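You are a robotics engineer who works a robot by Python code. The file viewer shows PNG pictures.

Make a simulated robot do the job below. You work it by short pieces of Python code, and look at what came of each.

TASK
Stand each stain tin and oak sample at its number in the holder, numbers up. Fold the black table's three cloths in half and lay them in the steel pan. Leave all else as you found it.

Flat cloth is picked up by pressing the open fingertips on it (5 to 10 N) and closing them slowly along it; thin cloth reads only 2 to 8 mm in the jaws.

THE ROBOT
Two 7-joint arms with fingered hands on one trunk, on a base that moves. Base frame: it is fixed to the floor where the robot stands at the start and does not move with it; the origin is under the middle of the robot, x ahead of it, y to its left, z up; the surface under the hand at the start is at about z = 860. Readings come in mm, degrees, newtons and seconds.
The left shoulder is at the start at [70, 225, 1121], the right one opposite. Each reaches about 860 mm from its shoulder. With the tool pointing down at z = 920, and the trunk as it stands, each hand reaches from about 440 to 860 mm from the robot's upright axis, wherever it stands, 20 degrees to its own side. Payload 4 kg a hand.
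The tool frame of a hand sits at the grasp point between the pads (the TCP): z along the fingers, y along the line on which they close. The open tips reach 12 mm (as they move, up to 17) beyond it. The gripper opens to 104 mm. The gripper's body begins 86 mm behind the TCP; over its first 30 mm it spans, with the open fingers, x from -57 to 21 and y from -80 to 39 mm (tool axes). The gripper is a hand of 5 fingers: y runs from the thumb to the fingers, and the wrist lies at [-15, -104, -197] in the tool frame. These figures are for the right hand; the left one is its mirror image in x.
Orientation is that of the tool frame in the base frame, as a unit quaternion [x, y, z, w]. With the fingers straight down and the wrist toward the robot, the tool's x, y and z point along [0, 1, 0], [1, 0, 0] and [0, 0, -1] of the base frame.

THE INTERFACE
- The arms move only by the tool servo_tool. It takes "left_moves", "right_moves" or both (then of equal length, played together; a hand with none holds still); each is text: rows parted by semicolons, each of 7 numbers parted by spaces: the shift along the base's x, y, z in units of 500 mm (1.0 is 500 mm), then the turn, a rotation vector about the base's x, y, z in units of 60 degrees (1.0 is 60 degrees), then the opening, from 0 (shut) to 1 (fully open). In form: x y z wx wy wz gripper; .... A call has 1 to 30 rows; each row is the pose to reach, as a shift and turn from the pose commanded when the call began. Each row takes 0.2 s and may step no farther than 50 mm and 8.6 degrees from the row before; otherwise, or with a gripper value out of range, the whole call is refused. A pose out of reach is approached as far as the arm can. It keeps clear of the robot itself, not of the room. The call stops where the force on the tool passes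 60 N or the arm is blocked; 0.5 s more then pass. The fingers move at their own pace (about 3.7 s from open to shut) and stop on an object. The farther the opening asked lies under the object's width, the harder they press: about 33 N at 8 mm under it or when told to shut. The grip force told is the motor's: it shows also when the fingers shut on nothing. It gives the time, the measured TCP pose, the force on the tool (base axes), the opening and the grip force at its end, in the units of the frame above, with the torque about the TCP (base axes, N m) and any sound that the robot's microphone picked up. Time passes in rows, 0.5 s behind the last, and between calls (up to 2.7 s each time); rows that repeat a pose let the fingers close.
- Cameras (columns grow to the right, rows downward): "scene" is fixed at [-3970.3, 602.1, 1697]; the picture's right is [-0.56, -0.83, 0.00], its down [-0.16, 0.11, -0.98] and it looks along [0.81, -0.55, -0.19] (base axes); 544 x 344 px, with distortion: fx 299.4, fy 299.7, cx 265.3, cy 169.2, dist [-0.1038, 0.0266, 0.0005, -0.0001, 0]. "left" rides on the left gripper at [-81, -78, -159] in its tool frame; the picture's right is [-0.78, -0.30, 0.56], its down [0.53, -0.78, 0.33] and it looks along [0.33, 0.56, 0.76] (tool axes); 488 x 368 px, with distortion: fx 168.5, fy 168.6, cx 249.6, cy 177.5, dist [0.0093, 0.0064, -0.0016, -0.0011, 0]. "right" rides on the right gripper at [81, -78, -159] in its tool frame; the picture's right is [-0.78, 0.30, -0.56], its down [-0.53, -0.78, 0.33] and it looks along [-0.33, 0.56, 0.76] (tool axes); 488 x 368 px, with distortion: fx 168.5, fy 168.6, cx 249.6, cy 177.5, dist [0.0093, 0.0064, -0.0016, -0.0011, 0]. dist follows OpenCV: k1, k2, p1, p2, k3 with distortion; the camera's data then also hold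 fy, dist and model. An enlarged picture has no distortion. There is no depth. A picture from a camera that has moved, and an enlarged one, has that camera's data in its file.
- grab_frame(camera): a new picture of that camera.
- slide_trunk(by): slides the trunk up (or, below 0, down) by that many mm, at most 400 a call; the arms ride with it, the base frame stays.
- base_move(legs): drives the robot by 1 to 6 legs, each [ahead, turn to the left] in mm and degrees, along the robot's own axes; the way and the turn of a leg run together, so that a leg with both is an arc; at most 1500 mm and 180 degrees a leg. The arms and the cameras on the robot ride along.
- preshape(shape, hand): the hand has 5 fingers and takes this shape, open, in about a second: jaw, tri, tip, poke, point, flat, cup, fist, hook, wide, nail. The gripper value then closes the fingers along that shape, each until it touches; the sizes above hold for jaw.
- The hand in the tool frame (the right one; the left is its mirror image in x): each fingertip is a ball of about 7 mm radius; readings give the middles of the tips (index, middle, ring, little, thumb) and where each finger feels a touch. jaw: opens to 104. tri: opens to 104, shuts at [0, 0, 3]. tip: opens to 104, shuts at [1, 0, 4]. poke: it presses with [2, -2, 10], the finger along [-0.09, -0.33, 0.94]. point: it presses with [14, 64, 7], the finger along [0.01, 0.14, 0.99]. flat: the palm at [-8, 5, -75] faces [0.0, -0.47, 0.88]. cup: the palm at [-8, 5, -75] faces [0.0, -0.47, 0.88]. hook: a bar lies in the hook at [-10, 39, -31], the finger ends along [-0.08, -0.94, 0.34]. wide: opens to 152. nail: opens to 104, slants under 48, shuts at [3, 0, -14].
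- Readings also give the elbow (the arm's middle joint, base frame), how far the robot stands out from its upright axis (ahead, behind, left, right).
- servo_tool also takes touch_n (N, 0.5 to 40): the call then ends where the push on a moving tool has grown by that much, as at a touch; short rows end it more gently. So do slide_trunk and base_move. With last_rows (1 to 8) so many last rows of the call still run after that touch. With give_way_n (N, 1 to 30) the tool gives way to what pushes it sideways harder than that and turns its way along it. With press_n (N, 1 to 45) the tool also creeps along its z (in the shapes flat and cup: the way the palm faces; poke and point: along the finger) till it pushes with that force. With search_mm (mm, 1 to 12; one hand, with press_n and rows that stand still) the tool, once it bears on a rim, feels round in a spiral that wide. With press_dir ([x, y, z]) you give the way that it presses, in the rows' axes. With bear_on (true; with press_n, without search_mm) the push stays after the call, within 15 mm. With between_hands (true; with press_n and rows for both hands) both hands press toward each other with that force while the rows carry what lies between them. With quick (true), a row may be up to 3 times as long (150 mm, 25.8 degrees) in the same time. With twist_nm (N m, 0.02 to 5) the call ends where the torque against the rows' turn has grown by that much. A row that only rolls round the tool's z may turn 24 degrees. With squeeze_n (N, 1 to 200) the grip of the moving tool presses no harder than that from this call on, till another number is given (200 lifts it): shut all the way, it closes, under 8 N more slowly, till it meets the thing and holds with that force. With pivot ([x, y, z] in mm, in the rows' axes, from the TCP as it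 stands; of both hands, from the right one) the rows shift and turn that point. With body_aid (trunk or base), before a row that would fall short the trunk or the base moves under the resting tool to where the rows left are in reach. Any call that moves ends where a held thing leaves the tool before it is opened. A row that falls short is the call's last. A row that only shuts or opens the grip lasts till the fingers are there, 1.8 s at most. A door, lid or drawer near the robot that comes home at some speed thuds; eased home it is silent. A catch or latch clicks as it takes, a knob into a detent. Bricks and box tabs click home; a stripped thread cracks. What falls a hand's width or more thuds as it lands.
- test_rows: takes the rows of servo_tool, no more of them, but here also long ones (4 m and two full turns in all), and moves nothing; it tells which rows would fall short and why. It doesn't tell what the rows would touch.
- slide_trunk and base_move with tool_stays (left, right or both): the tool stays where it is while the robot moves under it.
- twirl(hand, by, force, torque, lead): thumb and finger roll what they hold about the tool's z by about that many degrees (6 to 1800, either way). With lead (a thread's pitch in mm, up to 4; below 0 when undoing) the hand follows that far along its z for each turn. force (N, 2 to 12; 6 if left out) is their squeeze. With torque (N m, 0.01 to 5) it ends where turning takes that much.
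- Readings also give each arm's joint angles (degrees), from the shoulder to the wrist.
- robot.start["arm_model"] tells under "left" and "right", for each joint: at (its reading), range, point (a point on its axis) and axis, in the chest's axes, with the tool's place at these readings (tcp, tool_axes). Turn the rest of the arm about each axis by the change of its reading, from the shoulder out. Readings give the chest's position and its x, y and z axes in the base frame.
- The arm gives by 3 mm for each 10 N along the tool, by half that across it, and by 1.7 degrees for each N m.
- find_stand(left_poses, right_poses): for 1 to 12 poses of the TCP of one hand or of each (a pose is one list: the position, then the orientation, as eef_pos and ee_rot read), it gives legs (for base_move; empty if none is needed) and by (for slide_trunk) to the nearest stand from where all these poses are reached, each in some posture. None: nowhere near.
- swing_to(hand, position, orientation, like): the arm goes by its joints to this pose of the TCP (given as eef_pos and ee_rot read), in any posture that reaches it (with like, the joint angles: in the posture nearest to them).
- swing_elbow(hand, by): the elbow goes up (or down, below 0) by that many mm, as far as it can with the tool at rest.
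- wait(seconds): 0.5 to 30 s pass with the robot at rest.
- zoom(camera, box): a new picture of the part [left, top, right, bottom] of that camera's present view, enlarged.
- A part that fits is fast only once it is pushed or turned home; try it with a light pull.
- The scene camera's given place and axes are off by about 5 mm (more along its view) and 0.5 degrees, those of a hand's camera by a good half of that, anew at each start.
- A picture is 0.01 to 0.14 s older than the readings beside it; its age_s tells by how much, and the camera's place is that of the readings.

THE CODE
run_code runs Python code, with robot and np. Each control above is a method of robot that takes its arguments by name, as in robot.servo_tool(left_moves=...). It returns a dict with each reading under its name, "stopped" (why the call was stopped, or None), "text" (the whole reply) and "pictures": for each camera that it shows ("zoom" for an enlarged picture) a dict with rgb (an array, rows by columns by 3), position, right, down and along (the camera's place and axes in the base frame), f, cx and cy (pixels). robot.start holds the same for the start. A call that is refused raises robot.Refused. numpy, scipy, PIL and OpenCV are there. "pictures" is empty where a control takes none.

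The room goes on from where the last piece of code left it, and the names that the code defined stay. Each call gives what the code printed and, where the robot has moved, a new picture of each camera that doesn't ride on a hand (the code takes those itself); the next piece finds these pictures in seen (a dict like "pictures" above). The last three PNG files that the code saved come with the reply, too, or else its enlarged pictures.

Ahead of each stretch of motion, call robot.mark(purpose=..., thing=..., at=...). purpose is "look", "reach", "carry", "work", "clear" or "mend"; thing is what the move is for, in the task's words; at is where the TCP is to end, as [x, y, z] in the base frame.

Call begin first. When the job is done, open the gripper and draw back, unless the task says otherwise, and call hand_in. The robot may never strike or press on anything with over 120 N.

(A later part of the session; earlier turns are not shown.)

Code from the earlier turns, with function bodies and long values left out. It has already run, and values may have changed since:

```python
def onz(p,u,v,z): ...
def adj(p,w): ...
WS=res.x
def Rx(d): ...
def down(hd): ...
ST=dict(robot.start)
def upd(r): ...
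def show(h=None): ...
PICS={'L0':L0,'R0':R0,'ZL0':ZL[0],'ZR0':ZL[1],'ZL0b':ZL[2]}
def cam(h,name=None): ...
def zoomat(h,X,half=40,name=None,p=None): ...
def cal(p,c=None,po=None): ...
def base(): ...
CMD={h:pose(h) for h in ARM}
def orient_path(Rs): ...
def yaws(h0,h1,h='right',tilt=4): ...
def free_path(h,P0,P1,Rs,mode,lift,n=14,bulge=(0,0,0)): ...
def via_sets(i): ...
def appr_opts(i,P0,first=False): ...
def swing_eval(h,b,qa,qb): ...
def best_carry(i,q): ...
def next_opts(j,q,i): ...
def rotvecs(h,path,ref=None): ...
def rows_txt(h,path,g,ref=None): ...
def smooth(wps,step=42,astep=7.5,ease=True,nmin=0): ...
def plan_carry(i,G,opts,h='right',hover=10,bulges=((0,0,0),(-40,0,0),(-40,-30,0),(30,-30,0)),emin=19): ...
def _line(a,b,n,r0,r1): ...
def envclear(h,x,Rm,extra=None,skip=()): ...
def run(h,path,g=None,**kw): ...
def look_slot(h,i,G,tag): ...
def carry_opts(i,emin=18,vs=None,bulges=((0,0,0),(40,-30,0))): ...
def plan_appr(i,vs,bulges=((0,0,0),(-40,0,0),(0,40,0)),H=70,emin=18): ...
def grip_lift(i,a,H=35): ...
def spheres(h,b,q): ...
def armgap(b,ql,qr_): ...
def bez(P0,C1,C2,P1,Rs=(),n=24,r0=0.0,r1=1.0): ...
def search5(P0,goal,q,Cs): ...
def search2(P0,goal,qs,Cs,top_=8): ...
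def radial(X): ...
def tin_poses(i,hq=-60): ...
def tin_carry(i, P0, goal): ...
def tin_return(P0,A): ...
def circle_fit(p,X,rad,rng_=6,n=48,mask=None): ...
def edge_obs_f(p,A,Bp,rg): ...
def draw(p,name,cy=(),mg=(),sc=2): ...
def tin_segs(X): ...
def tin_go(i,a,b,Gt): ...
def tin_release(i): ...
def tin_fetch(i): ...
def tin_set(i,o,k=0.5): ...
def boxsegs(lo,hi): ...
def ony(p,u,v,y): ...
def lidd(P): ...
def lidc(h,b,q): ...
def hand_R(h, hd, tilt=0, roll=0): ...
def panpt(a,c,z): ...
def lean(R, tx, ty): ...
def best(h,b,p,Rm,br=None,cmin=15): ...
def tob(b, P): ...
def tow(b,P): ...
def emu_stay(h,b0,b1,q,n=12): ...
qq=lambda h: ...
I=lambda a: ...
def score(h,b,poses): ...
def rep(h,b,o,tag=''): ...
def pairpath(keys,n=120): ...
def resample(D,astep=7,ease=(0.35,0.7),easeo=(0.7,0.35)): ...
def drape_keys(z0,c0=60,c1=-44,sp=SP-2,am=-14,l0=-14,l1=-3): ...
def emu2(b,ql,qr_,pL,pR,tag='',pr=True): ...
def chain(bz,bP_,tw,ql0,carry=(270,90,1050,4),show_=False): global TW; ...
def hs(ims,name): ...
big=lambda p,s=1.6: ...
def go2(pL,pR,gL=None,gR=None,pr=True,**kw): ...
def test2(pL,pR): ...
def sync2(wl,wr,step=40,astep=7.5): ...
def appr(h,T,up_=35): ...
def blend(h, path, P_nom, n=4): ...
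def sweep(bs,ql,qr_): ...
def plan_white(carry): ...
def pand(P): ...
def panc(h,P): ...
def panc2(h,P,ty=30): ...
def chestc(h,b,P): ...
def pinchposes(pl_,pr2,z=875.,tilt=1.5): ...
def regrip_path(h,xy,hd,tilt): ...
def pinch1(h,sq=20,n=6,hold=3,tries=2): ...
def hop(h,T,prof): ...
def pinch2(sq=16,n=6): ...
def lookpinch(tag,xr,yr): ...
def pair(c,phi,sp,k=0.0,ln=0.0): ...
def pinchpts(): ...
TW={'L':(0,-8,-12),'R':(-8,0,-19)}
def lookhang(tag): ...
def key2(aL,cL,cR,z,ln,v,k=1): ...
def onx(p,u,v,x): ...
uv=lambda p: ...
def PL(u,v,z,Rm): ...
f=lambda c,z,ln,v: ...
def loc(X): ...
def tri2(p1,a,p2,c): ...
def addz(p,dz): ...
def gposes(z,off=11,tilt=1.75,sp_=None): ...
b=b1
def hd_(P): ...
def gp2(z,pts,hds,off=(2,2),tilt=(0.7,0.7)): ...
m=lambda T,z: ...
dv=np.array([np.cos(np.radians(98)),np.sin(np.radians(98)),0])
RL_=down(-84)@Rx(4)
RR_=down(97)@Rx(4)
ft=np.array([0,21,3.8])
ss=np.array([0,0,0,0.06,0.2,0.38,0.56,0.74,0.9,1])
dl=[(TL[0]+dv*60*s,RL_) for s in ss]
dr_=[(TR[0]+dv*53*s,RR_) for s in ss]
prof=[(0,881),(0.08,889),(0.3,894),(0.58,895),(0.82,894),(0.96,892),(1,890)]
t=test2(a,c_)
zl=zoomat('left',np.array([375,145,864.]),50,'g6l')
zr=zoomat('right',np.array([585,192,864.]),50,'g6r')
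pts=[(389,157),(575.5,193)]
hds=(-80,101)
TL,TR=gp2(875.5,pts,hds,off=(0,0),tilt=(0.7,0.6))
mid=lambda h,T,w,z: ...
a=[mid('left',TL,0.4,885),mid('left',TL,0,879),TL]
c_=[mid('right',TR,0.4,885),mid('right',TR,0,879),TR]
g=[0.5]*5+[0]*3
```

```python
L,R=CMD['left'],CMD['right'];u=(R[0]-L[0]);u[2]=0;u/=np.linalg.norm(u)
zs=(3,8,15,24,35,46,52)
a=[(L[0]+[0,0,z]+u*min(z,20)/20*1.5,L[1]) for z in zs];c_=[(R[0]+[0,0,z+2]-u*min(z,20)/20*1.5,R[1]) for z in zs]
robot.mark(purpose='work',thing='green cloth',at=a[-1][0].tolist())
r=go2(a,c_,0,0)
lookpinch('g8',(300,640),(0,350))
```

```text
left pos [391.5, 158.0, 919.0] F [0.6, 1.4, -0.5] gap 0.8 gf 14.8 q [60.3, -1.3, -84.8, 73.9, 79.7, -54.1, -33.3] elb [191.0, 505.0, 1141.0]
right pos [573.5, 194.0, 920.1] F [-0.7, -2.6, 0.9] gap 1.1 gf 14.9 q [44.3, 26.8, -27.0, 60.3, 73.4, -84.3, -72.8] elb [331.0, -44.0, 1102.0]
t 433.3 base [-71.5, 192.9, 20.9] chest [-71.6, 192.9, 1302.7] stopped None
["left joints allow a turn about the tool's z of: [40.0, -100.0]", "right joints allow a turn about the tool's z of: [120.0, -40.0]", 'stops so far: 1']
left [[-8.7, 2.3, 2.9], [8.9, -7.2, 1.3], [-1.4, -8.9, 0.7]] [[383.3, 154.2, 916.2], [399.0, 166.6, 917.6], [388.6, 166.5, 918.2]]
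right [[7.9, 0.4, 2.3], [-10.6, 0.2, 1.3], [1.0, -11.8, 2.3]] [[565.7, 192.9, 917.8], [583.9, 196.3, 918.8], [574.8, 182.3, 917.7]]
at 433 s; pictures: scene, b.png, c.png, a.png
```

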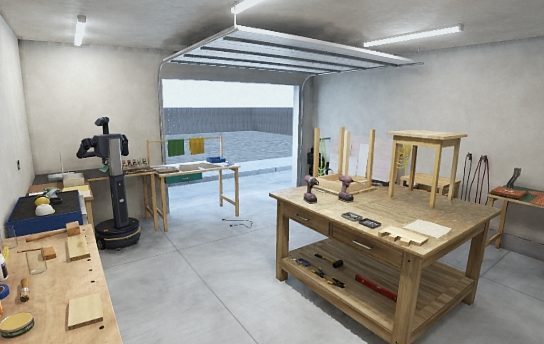

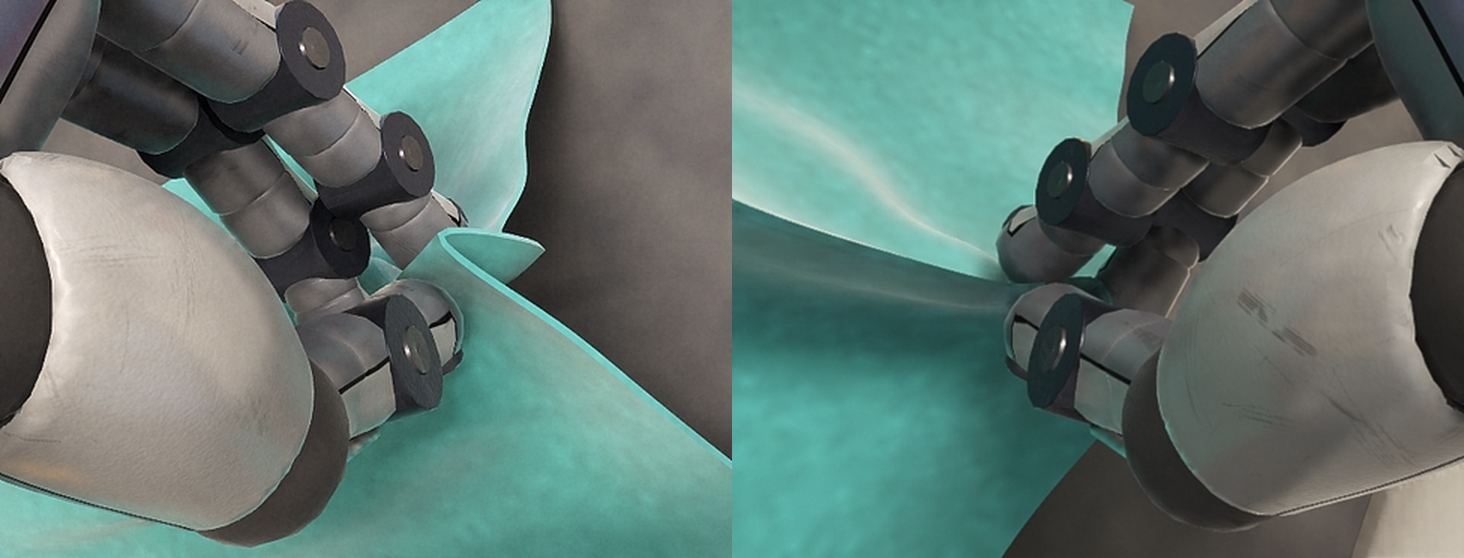

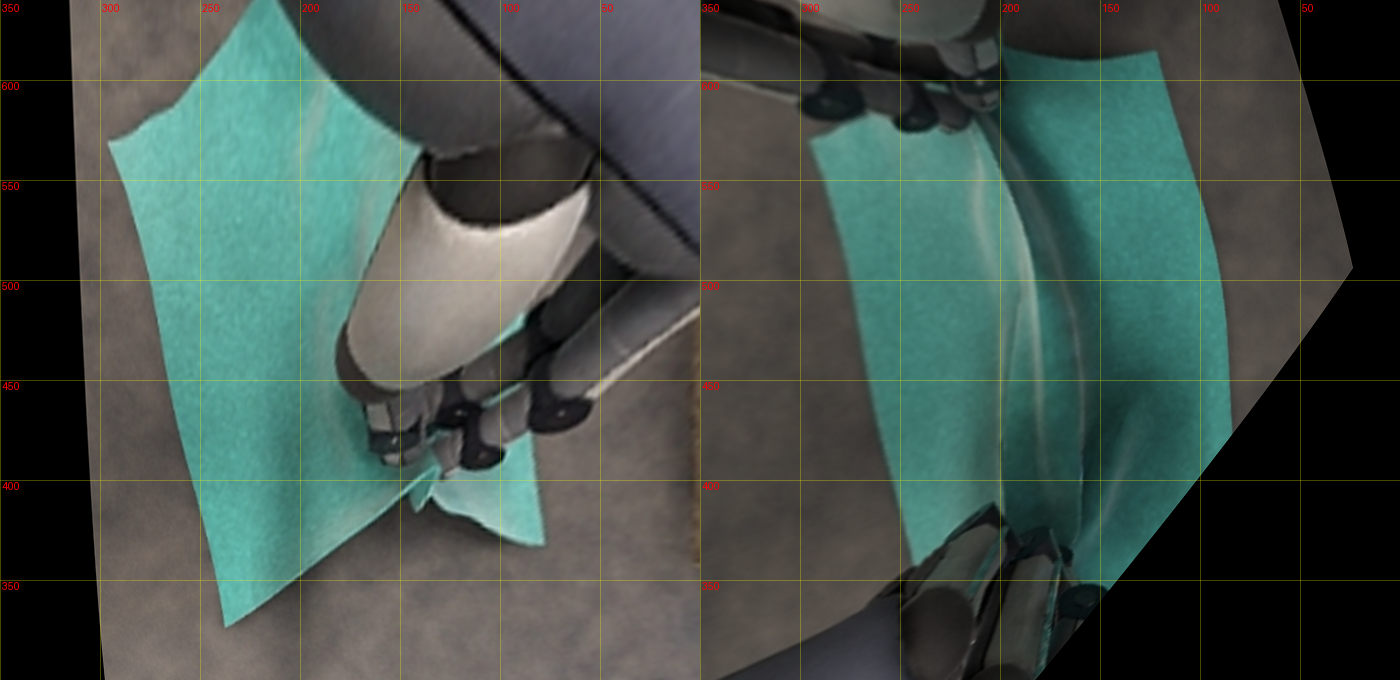

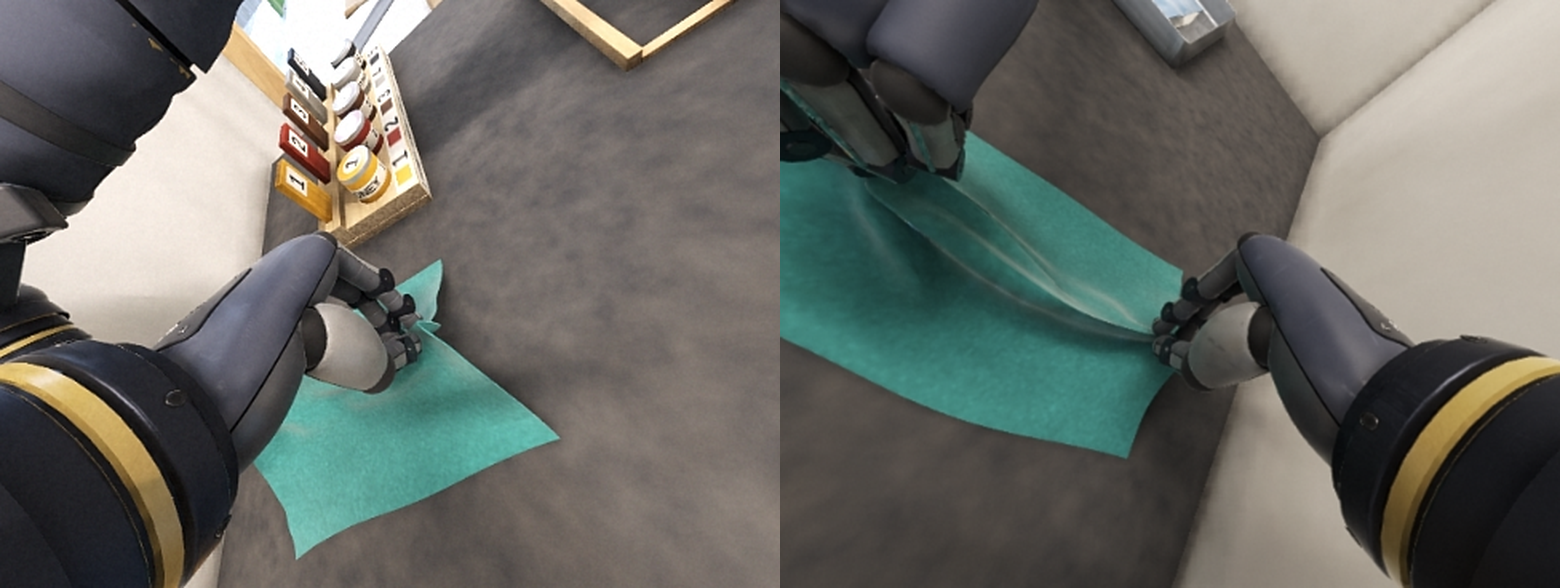

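```python
OFF={'left':np.array([-5,-3.5,0.]),'right':np.array([-3,-6,0.])}
b=base();A,B=pinchpts();c=(A+B)/2;phi=np.degrees(np.arctan2(*(B-A)[1::-1]));sp=float(np.linalg.norm(B-A));print(A,B,phi,sp)
sp=193;AM=-2
for cx,cy,ph in((470,178,18),(455,175,22)):
    lift=[(*c,phi,sp,0,0,16),(c[0]-1,c[1],960,phi+1,sp,0.1,0,24),((c[0]+cx)/2,(c[1]+cy)/2,1010,(phi+ph)/2,sp,0.35,0,30),(cx,cy,1056,ph,sp,0.65,-2,25)]
    pL,pR,K=resample(pairpath(lift));N0=pair(np.array(lift[0][:3]),*lift[0][3:7]);pL=blend('left',pL,N0[0],5);pR=blend('right',pR,N0[1],5)
    ql,qr=emu2(b,qq('left'),qq('right'),pL,pR,'lift');b1=(b[0],b[1],72,b[3]);print(len(pL),test2(pL,pR),sweep([b,b1],ql,qr))
    c1=tow(b1,tob(b,(np.array(lift[-1][:3],float),np.eye(3))))[0];print(c1)
    dr=[f(62,1052,-12,25),f(64,1020,-12,18),f(78,1000,-12,14),f(86,986,-12,12),f(76,972,-12,15),f(50,956,-10,18),f(20,934,-6,18),f(-6,912,-2,14),f(-17,900,0,10)]
    car=[(*c1,ph+72-b[2],sp,0.65,-2,30),(*((c1+panpt(AM,62,1054))/2),(ph+72-b[2]+95.5)/2+2,sp,0.92,-7,40)]
    a,c_,K=resample(pairpath(car+dr));emu2(b1,ql,qr,a,c_,'drape')
```

```text
[386.1 158.8 924.7] [576.9 189.  924.8] 8.992079161999971 193.1769132613734
lift left err 0.3 mg 22 cl 83 lid 142 q [69, 4, -80, 97, 66, -55, -6] elb [201, 544, 1188]
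lift right err 0.3 mg 27 cl 40 lid 555 q [46, 33, -25, 87, 73, -88, -59] elb [337, -75, 1120]
   gap 49 min j4 [75, 63] min j2 [-1, 27]
8 every row is in reach [ 15. 139.  83.]
[ 280.2  605.  1056. ]
drape left err 0.4 mg 17 cl 25 lid 27 q [55, 5, -83, 79, 35, -42, 12] elb [-191, 590, 1113]
drape right err 1.1 mg 8 cl 98 lid 92 q [66, 1, -32, 11, 77, -72, -121] elb [248, 491, 1196]
   gap 32 min j4 [68, 10] min j2 [-6, 1]
lift left err 0.6 mg 22 cl 83 lid 145 q [69, 4, -81, 101, 59, -57, 4] elb [201, 540, 1185]
lift right err 0.4 mg 26 cl 40 lid 545 q [45, 33, -26, 89, 75, -89, -60] elb [335, -79, 1118]
   gap 49 min j4 [75, 63] min j2 [-1, 27]
8 every row is in reach [ 18. 126.  93.]
[ 273.1  591.4 1056. ]
drape left err 0.3 mg 17 cl 28 lid 30 q [55, 6, -84, 79, 35, -42, 13] elb [-191, 592, 1116]
drape right err 1.1 mg 8 cl 98 lid 92 q [66, 1, -33, 11, 78, -72, -121] elb [248, 491, 1196]
   gap 32 min j4 [68, 10] min j2 [-6, 1]
at 433 s; pictures: scene
```

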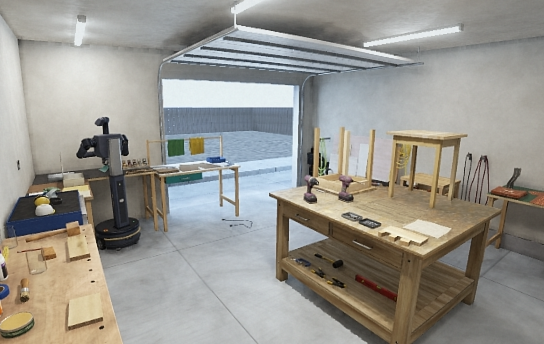

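```python
def gplan(cx,cy,ph,k,bh,am,zt=1056,pr=False,sw=0):
    global AM;AM=am
    lift=[(*c,phi,sp,0,0,16),(c[0]-1,c[1],960,phi+1,sp,0.1*k,0,24),((c[0]+cx)/2,(c[1]+cy)/2,1010,(phi+ph)/2,sp,0.5*k,0,30),(cx,cy,zt,ph,sp,k,0,25)]
    pL,pR,K=resample(pairpath(lift));N0=pair(np.array(lift[0][:3]),*lift[0][3:7]);pL=blend('left',pL,N0[0],5);pR=blend('right',pR,N0[1],5)
    ql,qr=emu2(b,qq('left'),qq('right'),pL,pR,'lift',pr=pr);b1=(b[0],b[1],bh,b[3]);print((cx,cy,ph,k,bh,am),'sweep',sweep([b,b1],ql,qr),I(ql))
    c1=tow(b1,tob(b,(np.array(lift[-1][:3],float),np.eye(3))))[0]
    dr=[f(62,1052,-12,25),f(64,1020,-12,18),f(78,1000,-12,14),f(86,986,-12,12),f(76,972,-12,15),f(50,956,-10,18),f(20,934,-7,18),f(-6,912,-4,14),f(-17,900,-3,10)]
    car=[(*c1,ph+bh-b[2],sp,k,0,30),(*((c1+panpt(AM,62,1054))/2),(ph+bh-b[2]+95.5)/2+2,sp,0.92,-7,40)]
    a,c_,K=resample(pairpath(car+dr));emu2(b1,ql,qr,a,c_,'   drape');return pL,pR
for args in((440,140,22,0.65,76,-8),(420,140,28,0.65,76,-8),(420,140,28,0.3,78,-8),(400,150,28,0.65,76,-12)):
    gplan(*args)
```

```text
(440, 140, 22, 0.65, 76, -8) sweep [ 35. 114.  98.] [69, -2, -82, 99, 57, -60, 9]
   drape left err 0.3 mg 12 cl 44 lid 46 q [56, 2, -88, 77, 34, -37, 14] elb [-198, 579, 1118]
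   drape right err 0.5 mg 26 cl 110 lid 89 q [55, 13, -35, 39, 76, -73, -106] elb [292, 456, 1128]
   gap 31 min j4 [63, 37] min j2 [-11, 13]
(420, 140, 28, 0.65, 76, -8) sweep [ 41.  99. 113.] [68, -4, -83, 103, 49, -64, 21]
   drape left err 0.3 mg 12 cl 48 lid 50 q [57, 2, -89, 77, 34, -36, 15] elb [-198, 582, 1123]
   drape right err 0.4 mg 25 cl 113 lid 89 q [55, 14, -37, 39, 77, -72, -106] elb [294, 456, 1130]
   gap 32 min j4 [63, 37] min j2 [-11, 14]
(420, 140, 28, 0.3, 78, -8) sweep [41. 79. 92.] [70, -5, -83, 99, 56, -64, 19]
   drape left err 0.4 mg 9 cl 50 lid 52 q [58, -1, -91, 75, 36, -35, 15] elb [-196, 577, 1129]
   drape right err 0.4 mg 22 cl 118 lid 79 q [53, 17, -38, 43, 79, -72, -104] elb [303, 455, 1124]
   gap 33 min j4 [60, 41] min j2 [-14, 17]
(400, 150, 28, 0.65, 76, -12) sweep [ 36.  84. 135.] [68, -2, -84, 108, 47, -66, 23]
   drape left err 0.3 mg 12 cl 46 lid 48 q [57, 2, -89, 78, 33, -37, 16] elb [-197, 581, 1121]
   drape right err 0.4 mg 26 cl 113 lid 83 q [54, 14, -37, 41, 77, -73, -105] elb [297, 451, 1126]
   gap 32 min j4 [64, 39] min j2 [-11, 14]
at 433 s; pictures: none, as the robot has not moved
```

```python
pL,pR=gplan(422,142,27,0.65,75,-7,zt=1058);t=test2(pL,pR);print(len(pL),t)
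if t.startswith('every'):
    robot.mark(purpose='carry',thing='green cloth',at=pL[-1][0].tolist())
    r=go2(pL,pR,0,0)
    print(sweep([base(),(b[0],b[1],75,b[3])],qq('left'),qq('right')))
    pl=cam('left','Lg9');pr_=cam('right','Rg9');hs([big(pl),big(pr_)],'a.png');print(ST['left_fingertips'],ST['right_fingertips'])
    A,B=pinchpts();u=(B-A)/np.linalg.norm(B-A)
    z1=zoomat('left',A-[0,0,50],60,'h1');z2=zoomat('right',B-[0,0,50],60,'h2');hs([big(z1,1.6),big(z2,1.6)],'c.png')
    z=robot.zoom(camera='scene',box=[96,146,132,176])['pictures']['zoom'];za=adj(z,WS);PICS['hs']=za
    draw(za,'b.png',[(A-u*40+[0,0,-d_],A+u*240+[0,0,-d_]) for d_ in(0,100,120,140)],[])
```

```text
(422, 142, 27, 0.65, 75, -7) sweep [ 39. 108. 112.] [69, -3, -83, 103, 50, -64, 19]
   drape left err 0.3 mg 13 cl 45 lid 47 q [56, 3, -88, 78, 34, -37, 15] elb [-198, 584, 1120]
   drape right err 0.5 mg 26 cl 110 lid 89 q [56, 12, -37, 36, 77, -72, -108] elb [289, 458, 1135]
   gap 32 min j4 [64, 33] min j2 [-10, 12]
9 every row is in reach
left pos [341.2, 99.0, 1054.2] F [-1.1, 2.5, 1.5] gap 0.5 gf 15.2 q [72.0, -2.6, -86.2, 103.0, 51.3, -60.6, 21.4] elb [218.0, 507.0, 1201.0]
right pos [503.6, 190.6, 1052.5] F [-0.5, -3.1, -0.4] gap 1.1 gf 14.6 q [38.8, 36.7, -20.7, 96.8, 79.9, -91.6, -62.4] elb [313.0, -106.0, 1104.0]
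t 435.6 base [-71.5, 192.9, 20.9] chest [-71.5, 192.9, 1301.9] stopped None
["left joints allow a turn about the tool's z of: [80.0, -60.0]", "right joints allow a turn about the tool's z of: [70.0, -140.0]", 'stops so far: 1']
[ 32. 108. 111.]
[[-9.4, 4.2, 3.6], [10.5, -8.0, 0.2], [25.0, -4.2, -65.3], [36.6, -5.7, -69.4], [-1.5, -7.2, 1.2]] [[7.9, 0.4, 2.3], [-10.6, 0.2, 1.3], [-24.2, -3.5, -65.3], [-37.1, -5.1, -71.0], [1.0, -11.8, 2.3]]
at 436 s; pictures: scene, a.png, c.png, b.png
```

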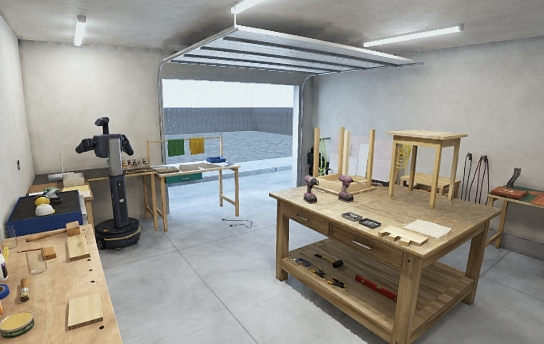

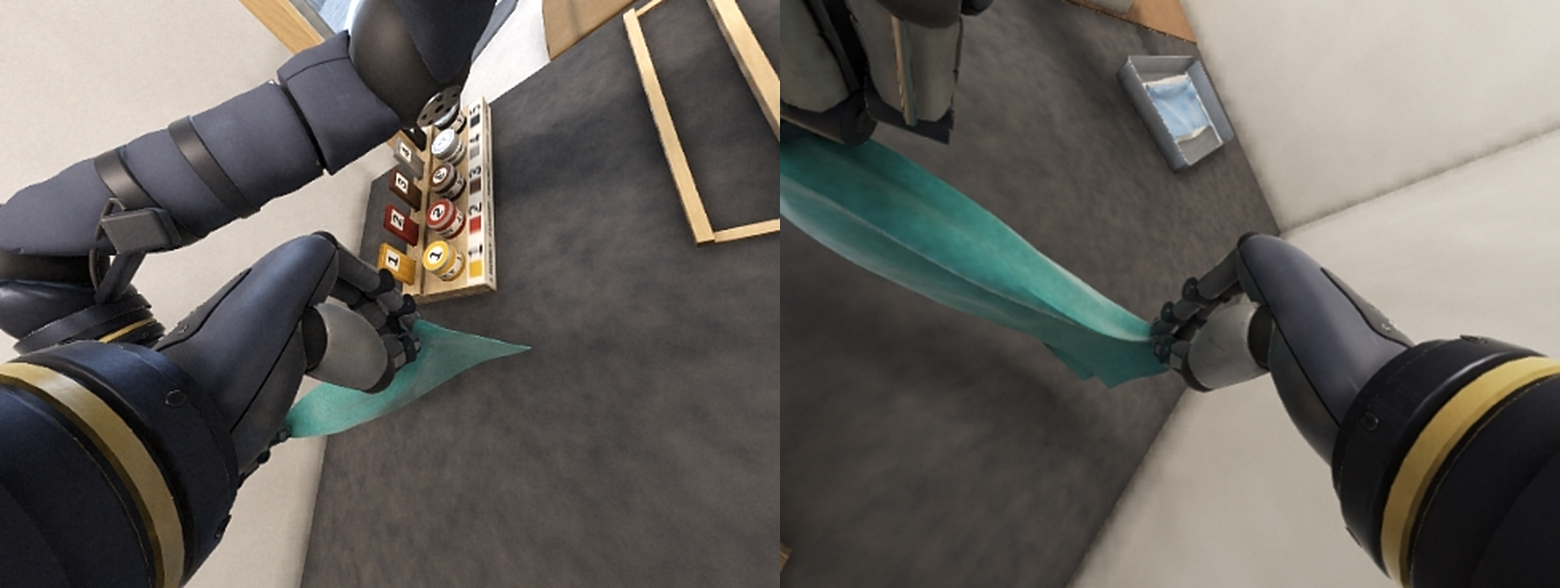

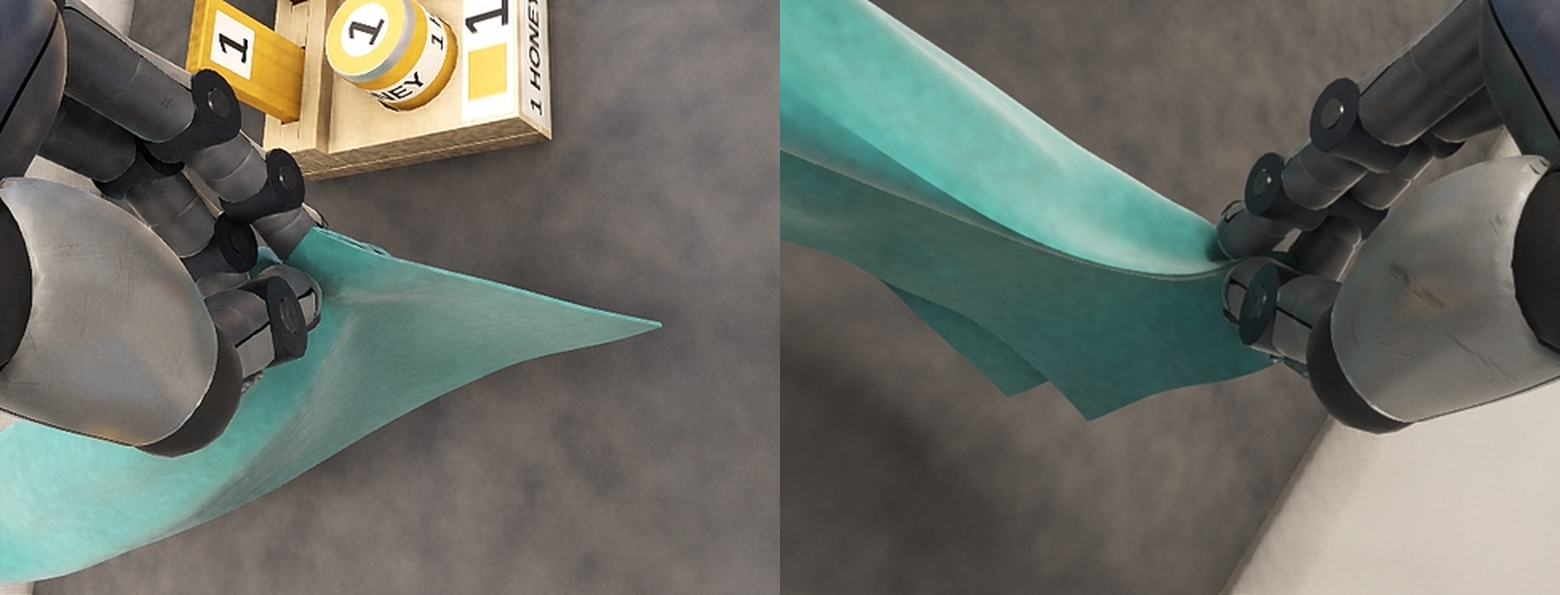

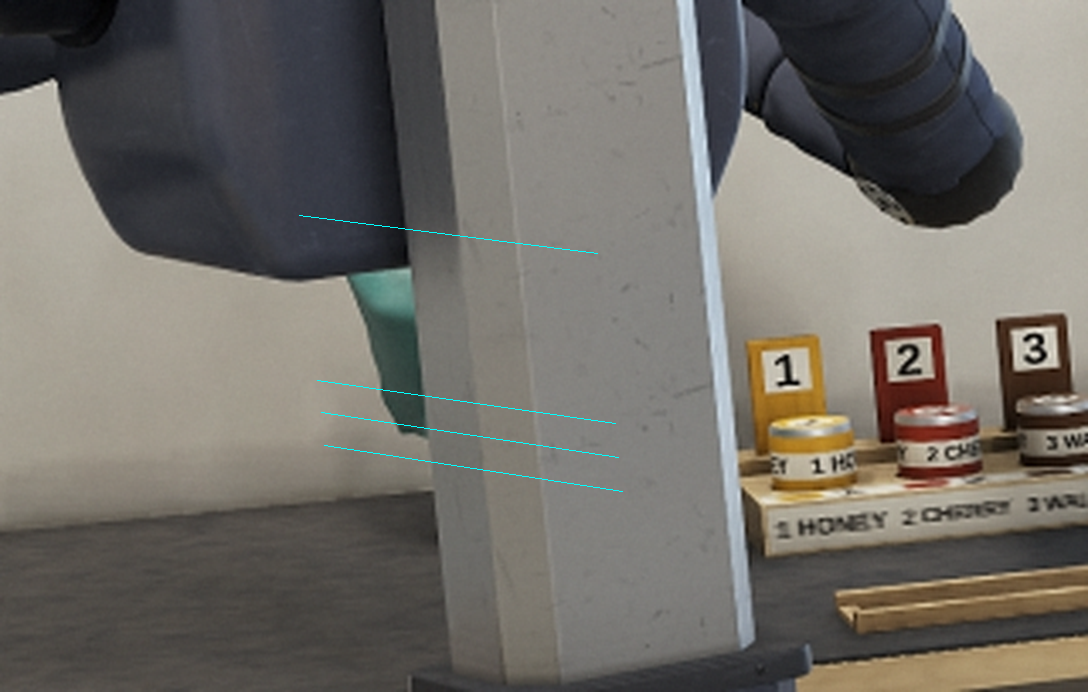

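```python
L,R=CMD['left'],CMD['right']
robot.mark(purpose='carry',thing='green cloth',at=panpt(-103,62,1052).tolist())
r=go2([(L[0]+[0,0,2],L[1])],[(R[0]+[0,0,4],R[1])],0,0,squeeze_n=10,pr=False);print(ST['left_fingertips'],ST['right_fingertips'],r['stopped'])
b=base();r=upd(robot.base_move(legs=[[0,75-b[2]]]));b1=base();show()
for h in('left','right'): CMD[h]=tow(b1,tob(b,CMD[h]))
b=b1
pl=cam('left','Lg9');pr_=cam('right','Rg9');hs([big(pl),big(pr_)],'a.png');print(ST['left_fingertips'],ST['right_fingertips'])
A,B=pinchpts();u=(B-A)/np.linalg.norm(B-A)
z1=zoomat('left',A-[0,0,50],60,'h1');z2=zoomat('right',B-[0,0,50],60,'h2');hs([big(z1,1.6),big(z2,1.6)],'c.png')
z=robot.zoom(camera='scene',box=[64,148,100,178])['pictures']['zoom'];za=adj(z,WS);PICS['hs']=za
draw(za,'b.png',[(A-u*40+[0,0,-d_],A+u*240+[0,0,-d_]) for d_ in(0,100,120,140)],[])
```

```text
[[-8.2, 4.9, 2.4], [10.0, -8.4, -1.4], [25.0, -4.2, -65.3], [36.6, -5.7, -69.4], [-1.5, -7.2, 1.2]] [[7.9, 0.4, 2.3], [-9.6, -0.1, 0.5], [-24.2, -3.5, -65.3], [-37.1, -5.1, -71.0], [1.0, -11.8, 2.3]] None
left pos [249.5, 468.9, 1055.0] F [-2.1, 0.1, 1.4] gap 0.0 gf 10.3 q [72.0, -2.7, -86.0, 103.0, 51.5, -60.7, 21.3] elb [-152.0, 613.0, 1202.0]
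right pos [272.2, 653.8, 1056.1] F [1.0, -2.8, -1.3] gap 0.0 gf 9.9 q [39.2, 36.8, -20.7, 96.7, 80.4, -92.1, -62.5] elb [398.0, 327.0, 1106.0]
t 439.7 base [-71.2, 195.4, 74.8] chest [-71.0, 192.7, 1302.0] stopped None
[[-9.1, 4.5, 3.6], [9.8, -8.1, -0.9], [25.0, -4.2, -65.3], [36.6, -5.7, -69.4], [-1.4, -7.4, 1.6]] [[8.6, -0.6, 3.1], [-9.6, 0.7, 1.3], [-24.2, -3.5, -65.3], [-37.1, -5.1, -71.0], [-0.4, -12.0, 1.6]]
at 440 s; pictures: scene, a.png, c.png, b.png
```

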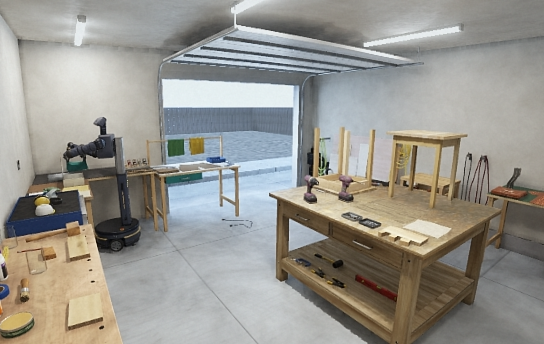

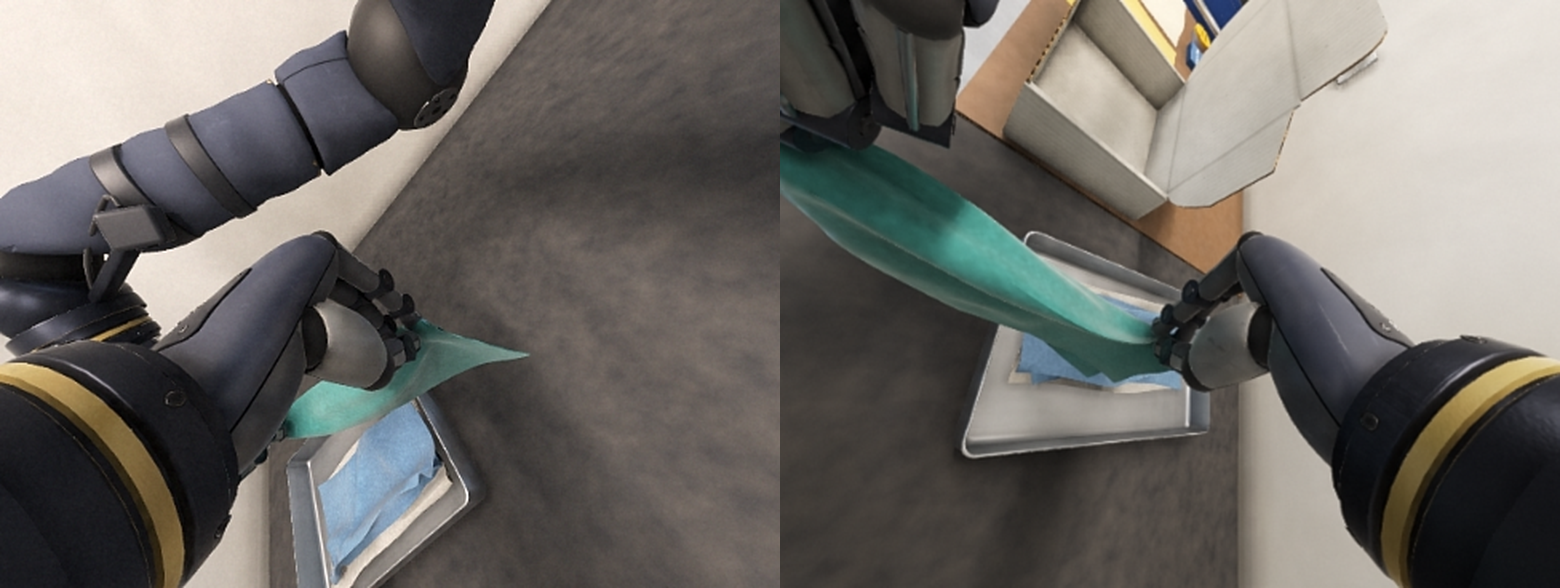

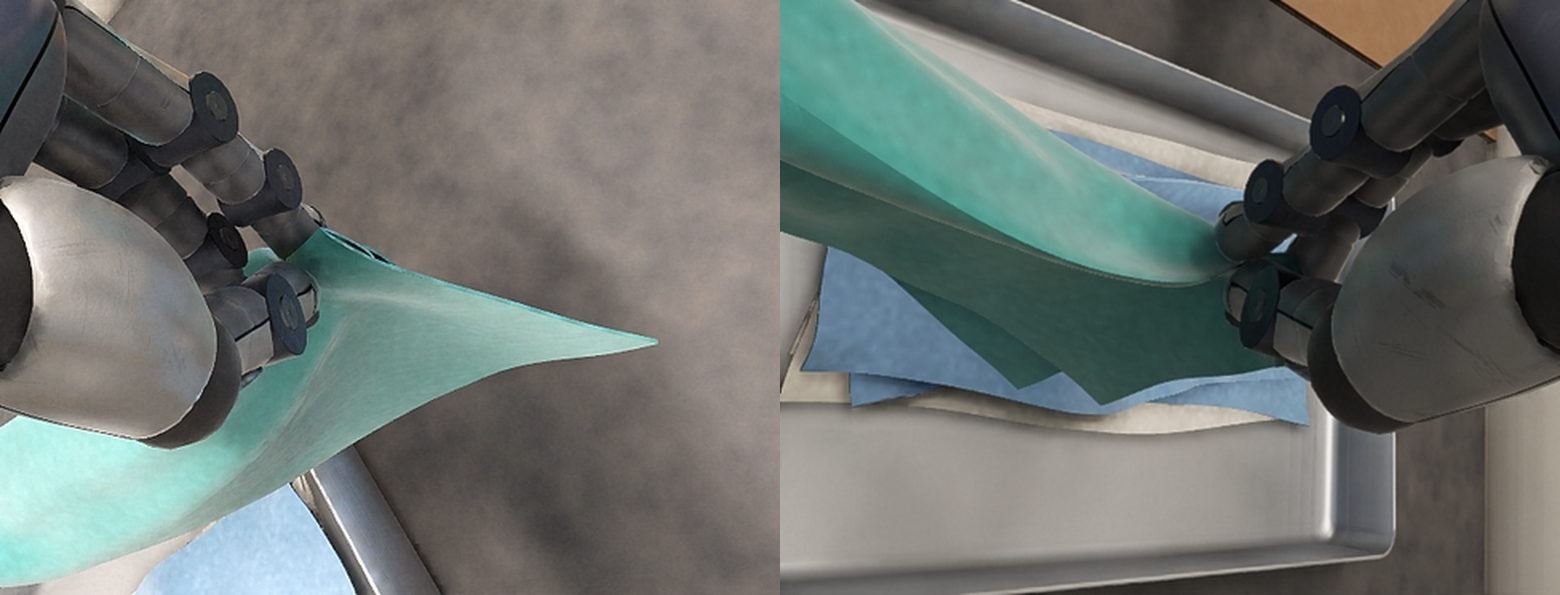

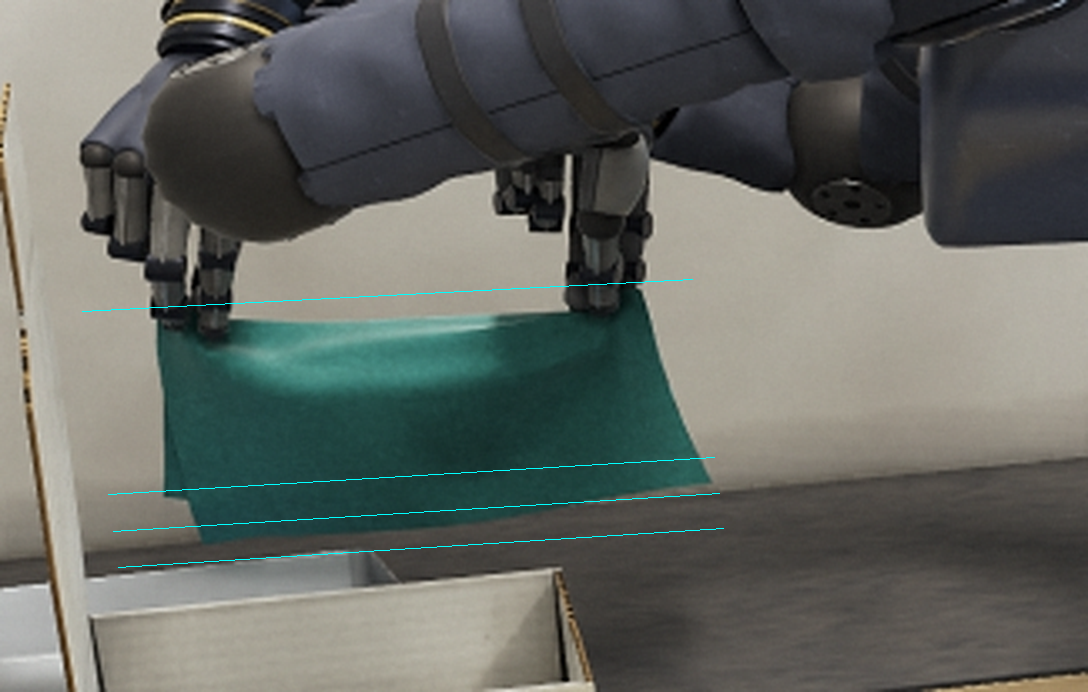

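```python
v=np.array([u[1],-u[0],0])
for nm,p,a,c in[('L near','h1',(658,342),(712,483)),('R near','h2',(1020-781,388),(203,543)),('R far','h2',(1100-781,404),(165,496))]:
    X,e=tri2(cal(PICS[p]),np.array(a)/1.6,PICS['hs'],np.array(c)/2);print(nm,loc(X),round(e,1))
for a in[(510,372),(400,415),(290,482),(180,535)]:
    print(a,[loc(onz(cal(PICS['h1']),a[0]/1.6,a[1]/1.6,zz)) for zz in(935,945)])
for a in[(890,275),(950,305),(1030,345)]:
    print(a,[loc(onz(cal(PICS['h2']),(a[0]-781)/1.6,a[1]/1.6,zz)) for zz in(935,955)])
c=(A+B)/2;phi=np.degrees(np.arctan2(*(B-A)[1::-1]));print(A,B,phi)
```

```text
L near [-40, -23, -110] 1.2
R near [205, 20, -130] 1.9
R far [219, 20, -103] 1.5
(510, 372) [[8, -6, -125], [4, -10, -115]]
(400, 415) [[51, -1, -125], [46, -5, -115]]
(290, 482) [[106, -3, -125], [98, -6, -115]]
(180, 535) [[168, 0, -125], [157, -3, -115]]
(890, 275) [[150, 5, -125], [144, 10, -105]]
(950, 305) [[170, 6, -125], [163, 11, -105]]
(1030, 345) [[200, 8, -125], [190, 12, -105]]
[ 247.2  464.5 1060. ] [ 278.8  654.9 1062. ] 80.5742824623391
at 440 s; pictures: none, as the robot has not moved
```

```python
TW0={'L':(0,-8,-12),'R':(-8,0,-19)}
def gcarry(am,tl,tr,pr=True):
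    global AM,TW;AM=am;TW=TW0
    N0=pair(np.r_[c[:2],A[2]],phi,sp,0.65,0)
    TW={'L':(tl,-8,-12),'R':tr}
    N0=pair(np.r_[c[:2],A[2]],phi,sp,0.65,0)
    car=[(c[0],c[1],A[2],phi,sp,0.65,0,28),(*((np.r_[c[:2],A[2]]+panpt(AM,60,1056))/2),90,sp,0.92,-6,36),f(60,1050,-12,22),f(62,1020,-12,15)]
    pL,pR,K=resample(pairpath(car));pR=addz(pR,np.linspace(2,8,len(pR)))
    pL=blend('left',pL,N0[0],7);pR=blend('right',pR,(N0[1][0]+[0,0,2],N0[1][1]),7)
    dr=[f(62,1020,-12,15),f(70,1006,-12,14),f(82,994,-12,12),f(86,982,-12,12),f(81,968,-12,13),f(61,950,-10,16),f(31,930,-7,16),f(9,910,-3,13),f(-1,898,-2,9)]
    a,c_,K=resample(pairpath(dr));c_=addz(c_,np.interp(K[:,2],[898,960,1020],[1,6,8]))
    ql,qr=emu2(b,qq('left'),qq('right'),pL,pR,'carry');emu2(b,ql,qr,a,c_,'drape');return pL,pR,a,c_
for args in((3,18,(-8,0,-19)),(3,18,(-8,0,-23)),(0,18,(-8,-3,-21))):
    print(args);o=gcarry(*args);print(test2(o[0]+o[2],o[1]+o[3]),len(o[0]),len(o[2]))
```

```text
(3, 18, (-8, 0, -19))
carry left err 0.4 mg 18 cl 38 lid 40 q [62, -5, -81, 78, 19, -46, 43] elb [-145, 586, 1150]
carry right err 1.0 mg 23 cl 126 lid 111 q [69, 16, -39, 38, 73, -83, -103] elb [323, 473, 1202]
   gap 35 min j4 [78, 38] min j2 [-5, 16]
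drape left err 0.3 mg 13 cl 65 lid 67 q [55, 0, -89, 76, 16, -44, 43] elb [-177, 577, 1115]
drape right err 0.5 mg 13 cl 106 lid 108 q [64, 6, -35, 15, 78, -72, -119] elb [268, 487, 1174]
   gap 42 min j4 [67, 15] min j2 [-10, 6]
every row is in reach 10 15
(3, 18, (-8, 0, -23))
carry left err 0.4 mg 18 cl 38 lid 40 q [62, -5, -81, 78, 19, -46, 43] elb [-145, 586, 1150]
carry right err 0.7 mg 24 cl 127 lid 111 q [66, 18, -37, 44, 72, -81, -103] elb [331, 460, 1185]
   gap 31 min j4 [78, 44] min j2 [-5, 18]
drape left err 0.3 mg 13 cl 65 lid 67 q [55, 0, -89, 76, 16, -44, 43] elb [-177, 577, 1115]
drape right err 0.4 mg 26 cl 108 lid 107 q [58, 10, -33, 28, 77, -71, -116] elb [284, 464, 1143]
   gap 35 min j4 [67, 28] min j2 [-10, 10]
every row is in reach 10 15
(0, 18, (-8, -3, -21))
carry left err 0.4 mg 18 cl 38 lid 40 q [62, -5, -81, 78, 18, -46, 44] elb [-145, 586, 1149]
carry right err 0.7 mg 23 cl 127 lid 110 q [66, 18, -39, 46, 70, -82, -100] elb [332, 461, 1187]
   gap 31 min j4 [78, 46] min j2 [-5, 18]
drape left err 0.3 mg 13 cl 65 lid 68 q [55, 0, -89, 77, 16, -45, 44] elb [-177, 576, 1114]
drape right err 0.3 mg 30 cl 109 lid 104 q [58, 10, -36, 32, 75, -71, -111] elb [287, 461, 1141]
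   gap 38 min j4 [67, 32] min j2 [-10, 10]
every row is in reach 10 15
at 440 s; pictures: scene
```

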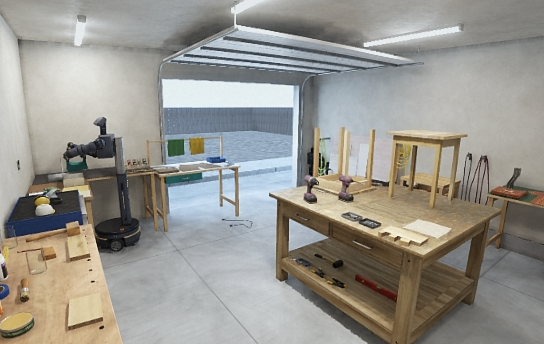

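```python
pL,pR,dL,dR=gcarry(3,18,(-8,0,-22));t=test2(pL+dL,pR+dR);print(t)
if t.startswith('every'):
    robot.mark(purpose='carry',thing='green cloth',at=dL[-1][0].tolist())
    r=go2(pL,pR,0,0)
    lookhang('g10');A,B=pinchpts();u=(B-A)/np.linalg.norm(B-A);v=np.array([u[1],-u[0],0])
    z1=zoomat('left',A-[0,0,70],60,'h1');z2=zoomat('right',B-[0,0,70],60,'h2');hs([big(z1,1.6),big(z2,1.6)],'c.png')
    PICS['hs']=adj(robot.zoom(camera='scene',box=[48,150,90,180])['pictures']['zoom'],WS)
```

```text
carry left err 0.4 mg 18 cl 38 lid 40 q [62, -5, -81, 78, 19, -46, 43] elb [-145, 586, 1150]
carry right err 0.8 mg 23 cl 127 lid 111 q [66, 18, -37, 43, 72, -82, -103] elb [329, 463, 1189]
   gap 32 min j4 [78, 43] min j2 [-5, 18]
drape left err 0.3 mg 13 cl 65 lid 67 q [55, 0, -89, 76, 16, -44, 43] elb [-177, 577, 1115]
drape right err 0.4 mg 24 cl 108 lid 107 q [59, 9, -34, 26, 77, -71, -116] elb [281, 469, 1149]
   gap 38 min j4 [67, 26] min j2 [-10, 9]
every row is in reach
left pos [320.4, 652.1, 1016.1] F [-0.9, 0.3, 0.5] gap 0.0 gf 10.1 q [65.2, -4.1, -86.0, 77.6, 19.5, -44.6, 49.0] elb [-148.0, 596.0, 1166.0]
right pos [298.3, 835.9, 1020.9] F [1.1, -1.4, -0.7] gap 0.3 gf 9.6 q [66.0, 16.1, -33.7, 41.1, 69.2, -82.9, -104.4] elb [322.0, 466.0, 1187.0]
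t 443.2 base [-71.2, 195.4, 74.7] chest [-71.6, 193.3, 1302.0] stopped None
["left joints allow a turn about the tool's z of: [30.0, -40.0]", "right joints allow a turn about the tool's z of: [70.0, -20.0]", 'stops so far: 1']
[[-9.1, 4.5, 3.6], [9.8, -8.1, -0.9], [25.0, -4.2, -65.3], [36.6, -5.7, -69.4], [-1.4, -7.4, 1.6]] [[8.5, 0.0, 2.6], [-9.6, 0.7, 1.3], [-24.2, -3.5, -65.3], [-37.1, -5.1, -71.0], [-0.4, -12.0, 1.6]]
at 444 s; pictures: scene, a.png, b.png, c.png
```

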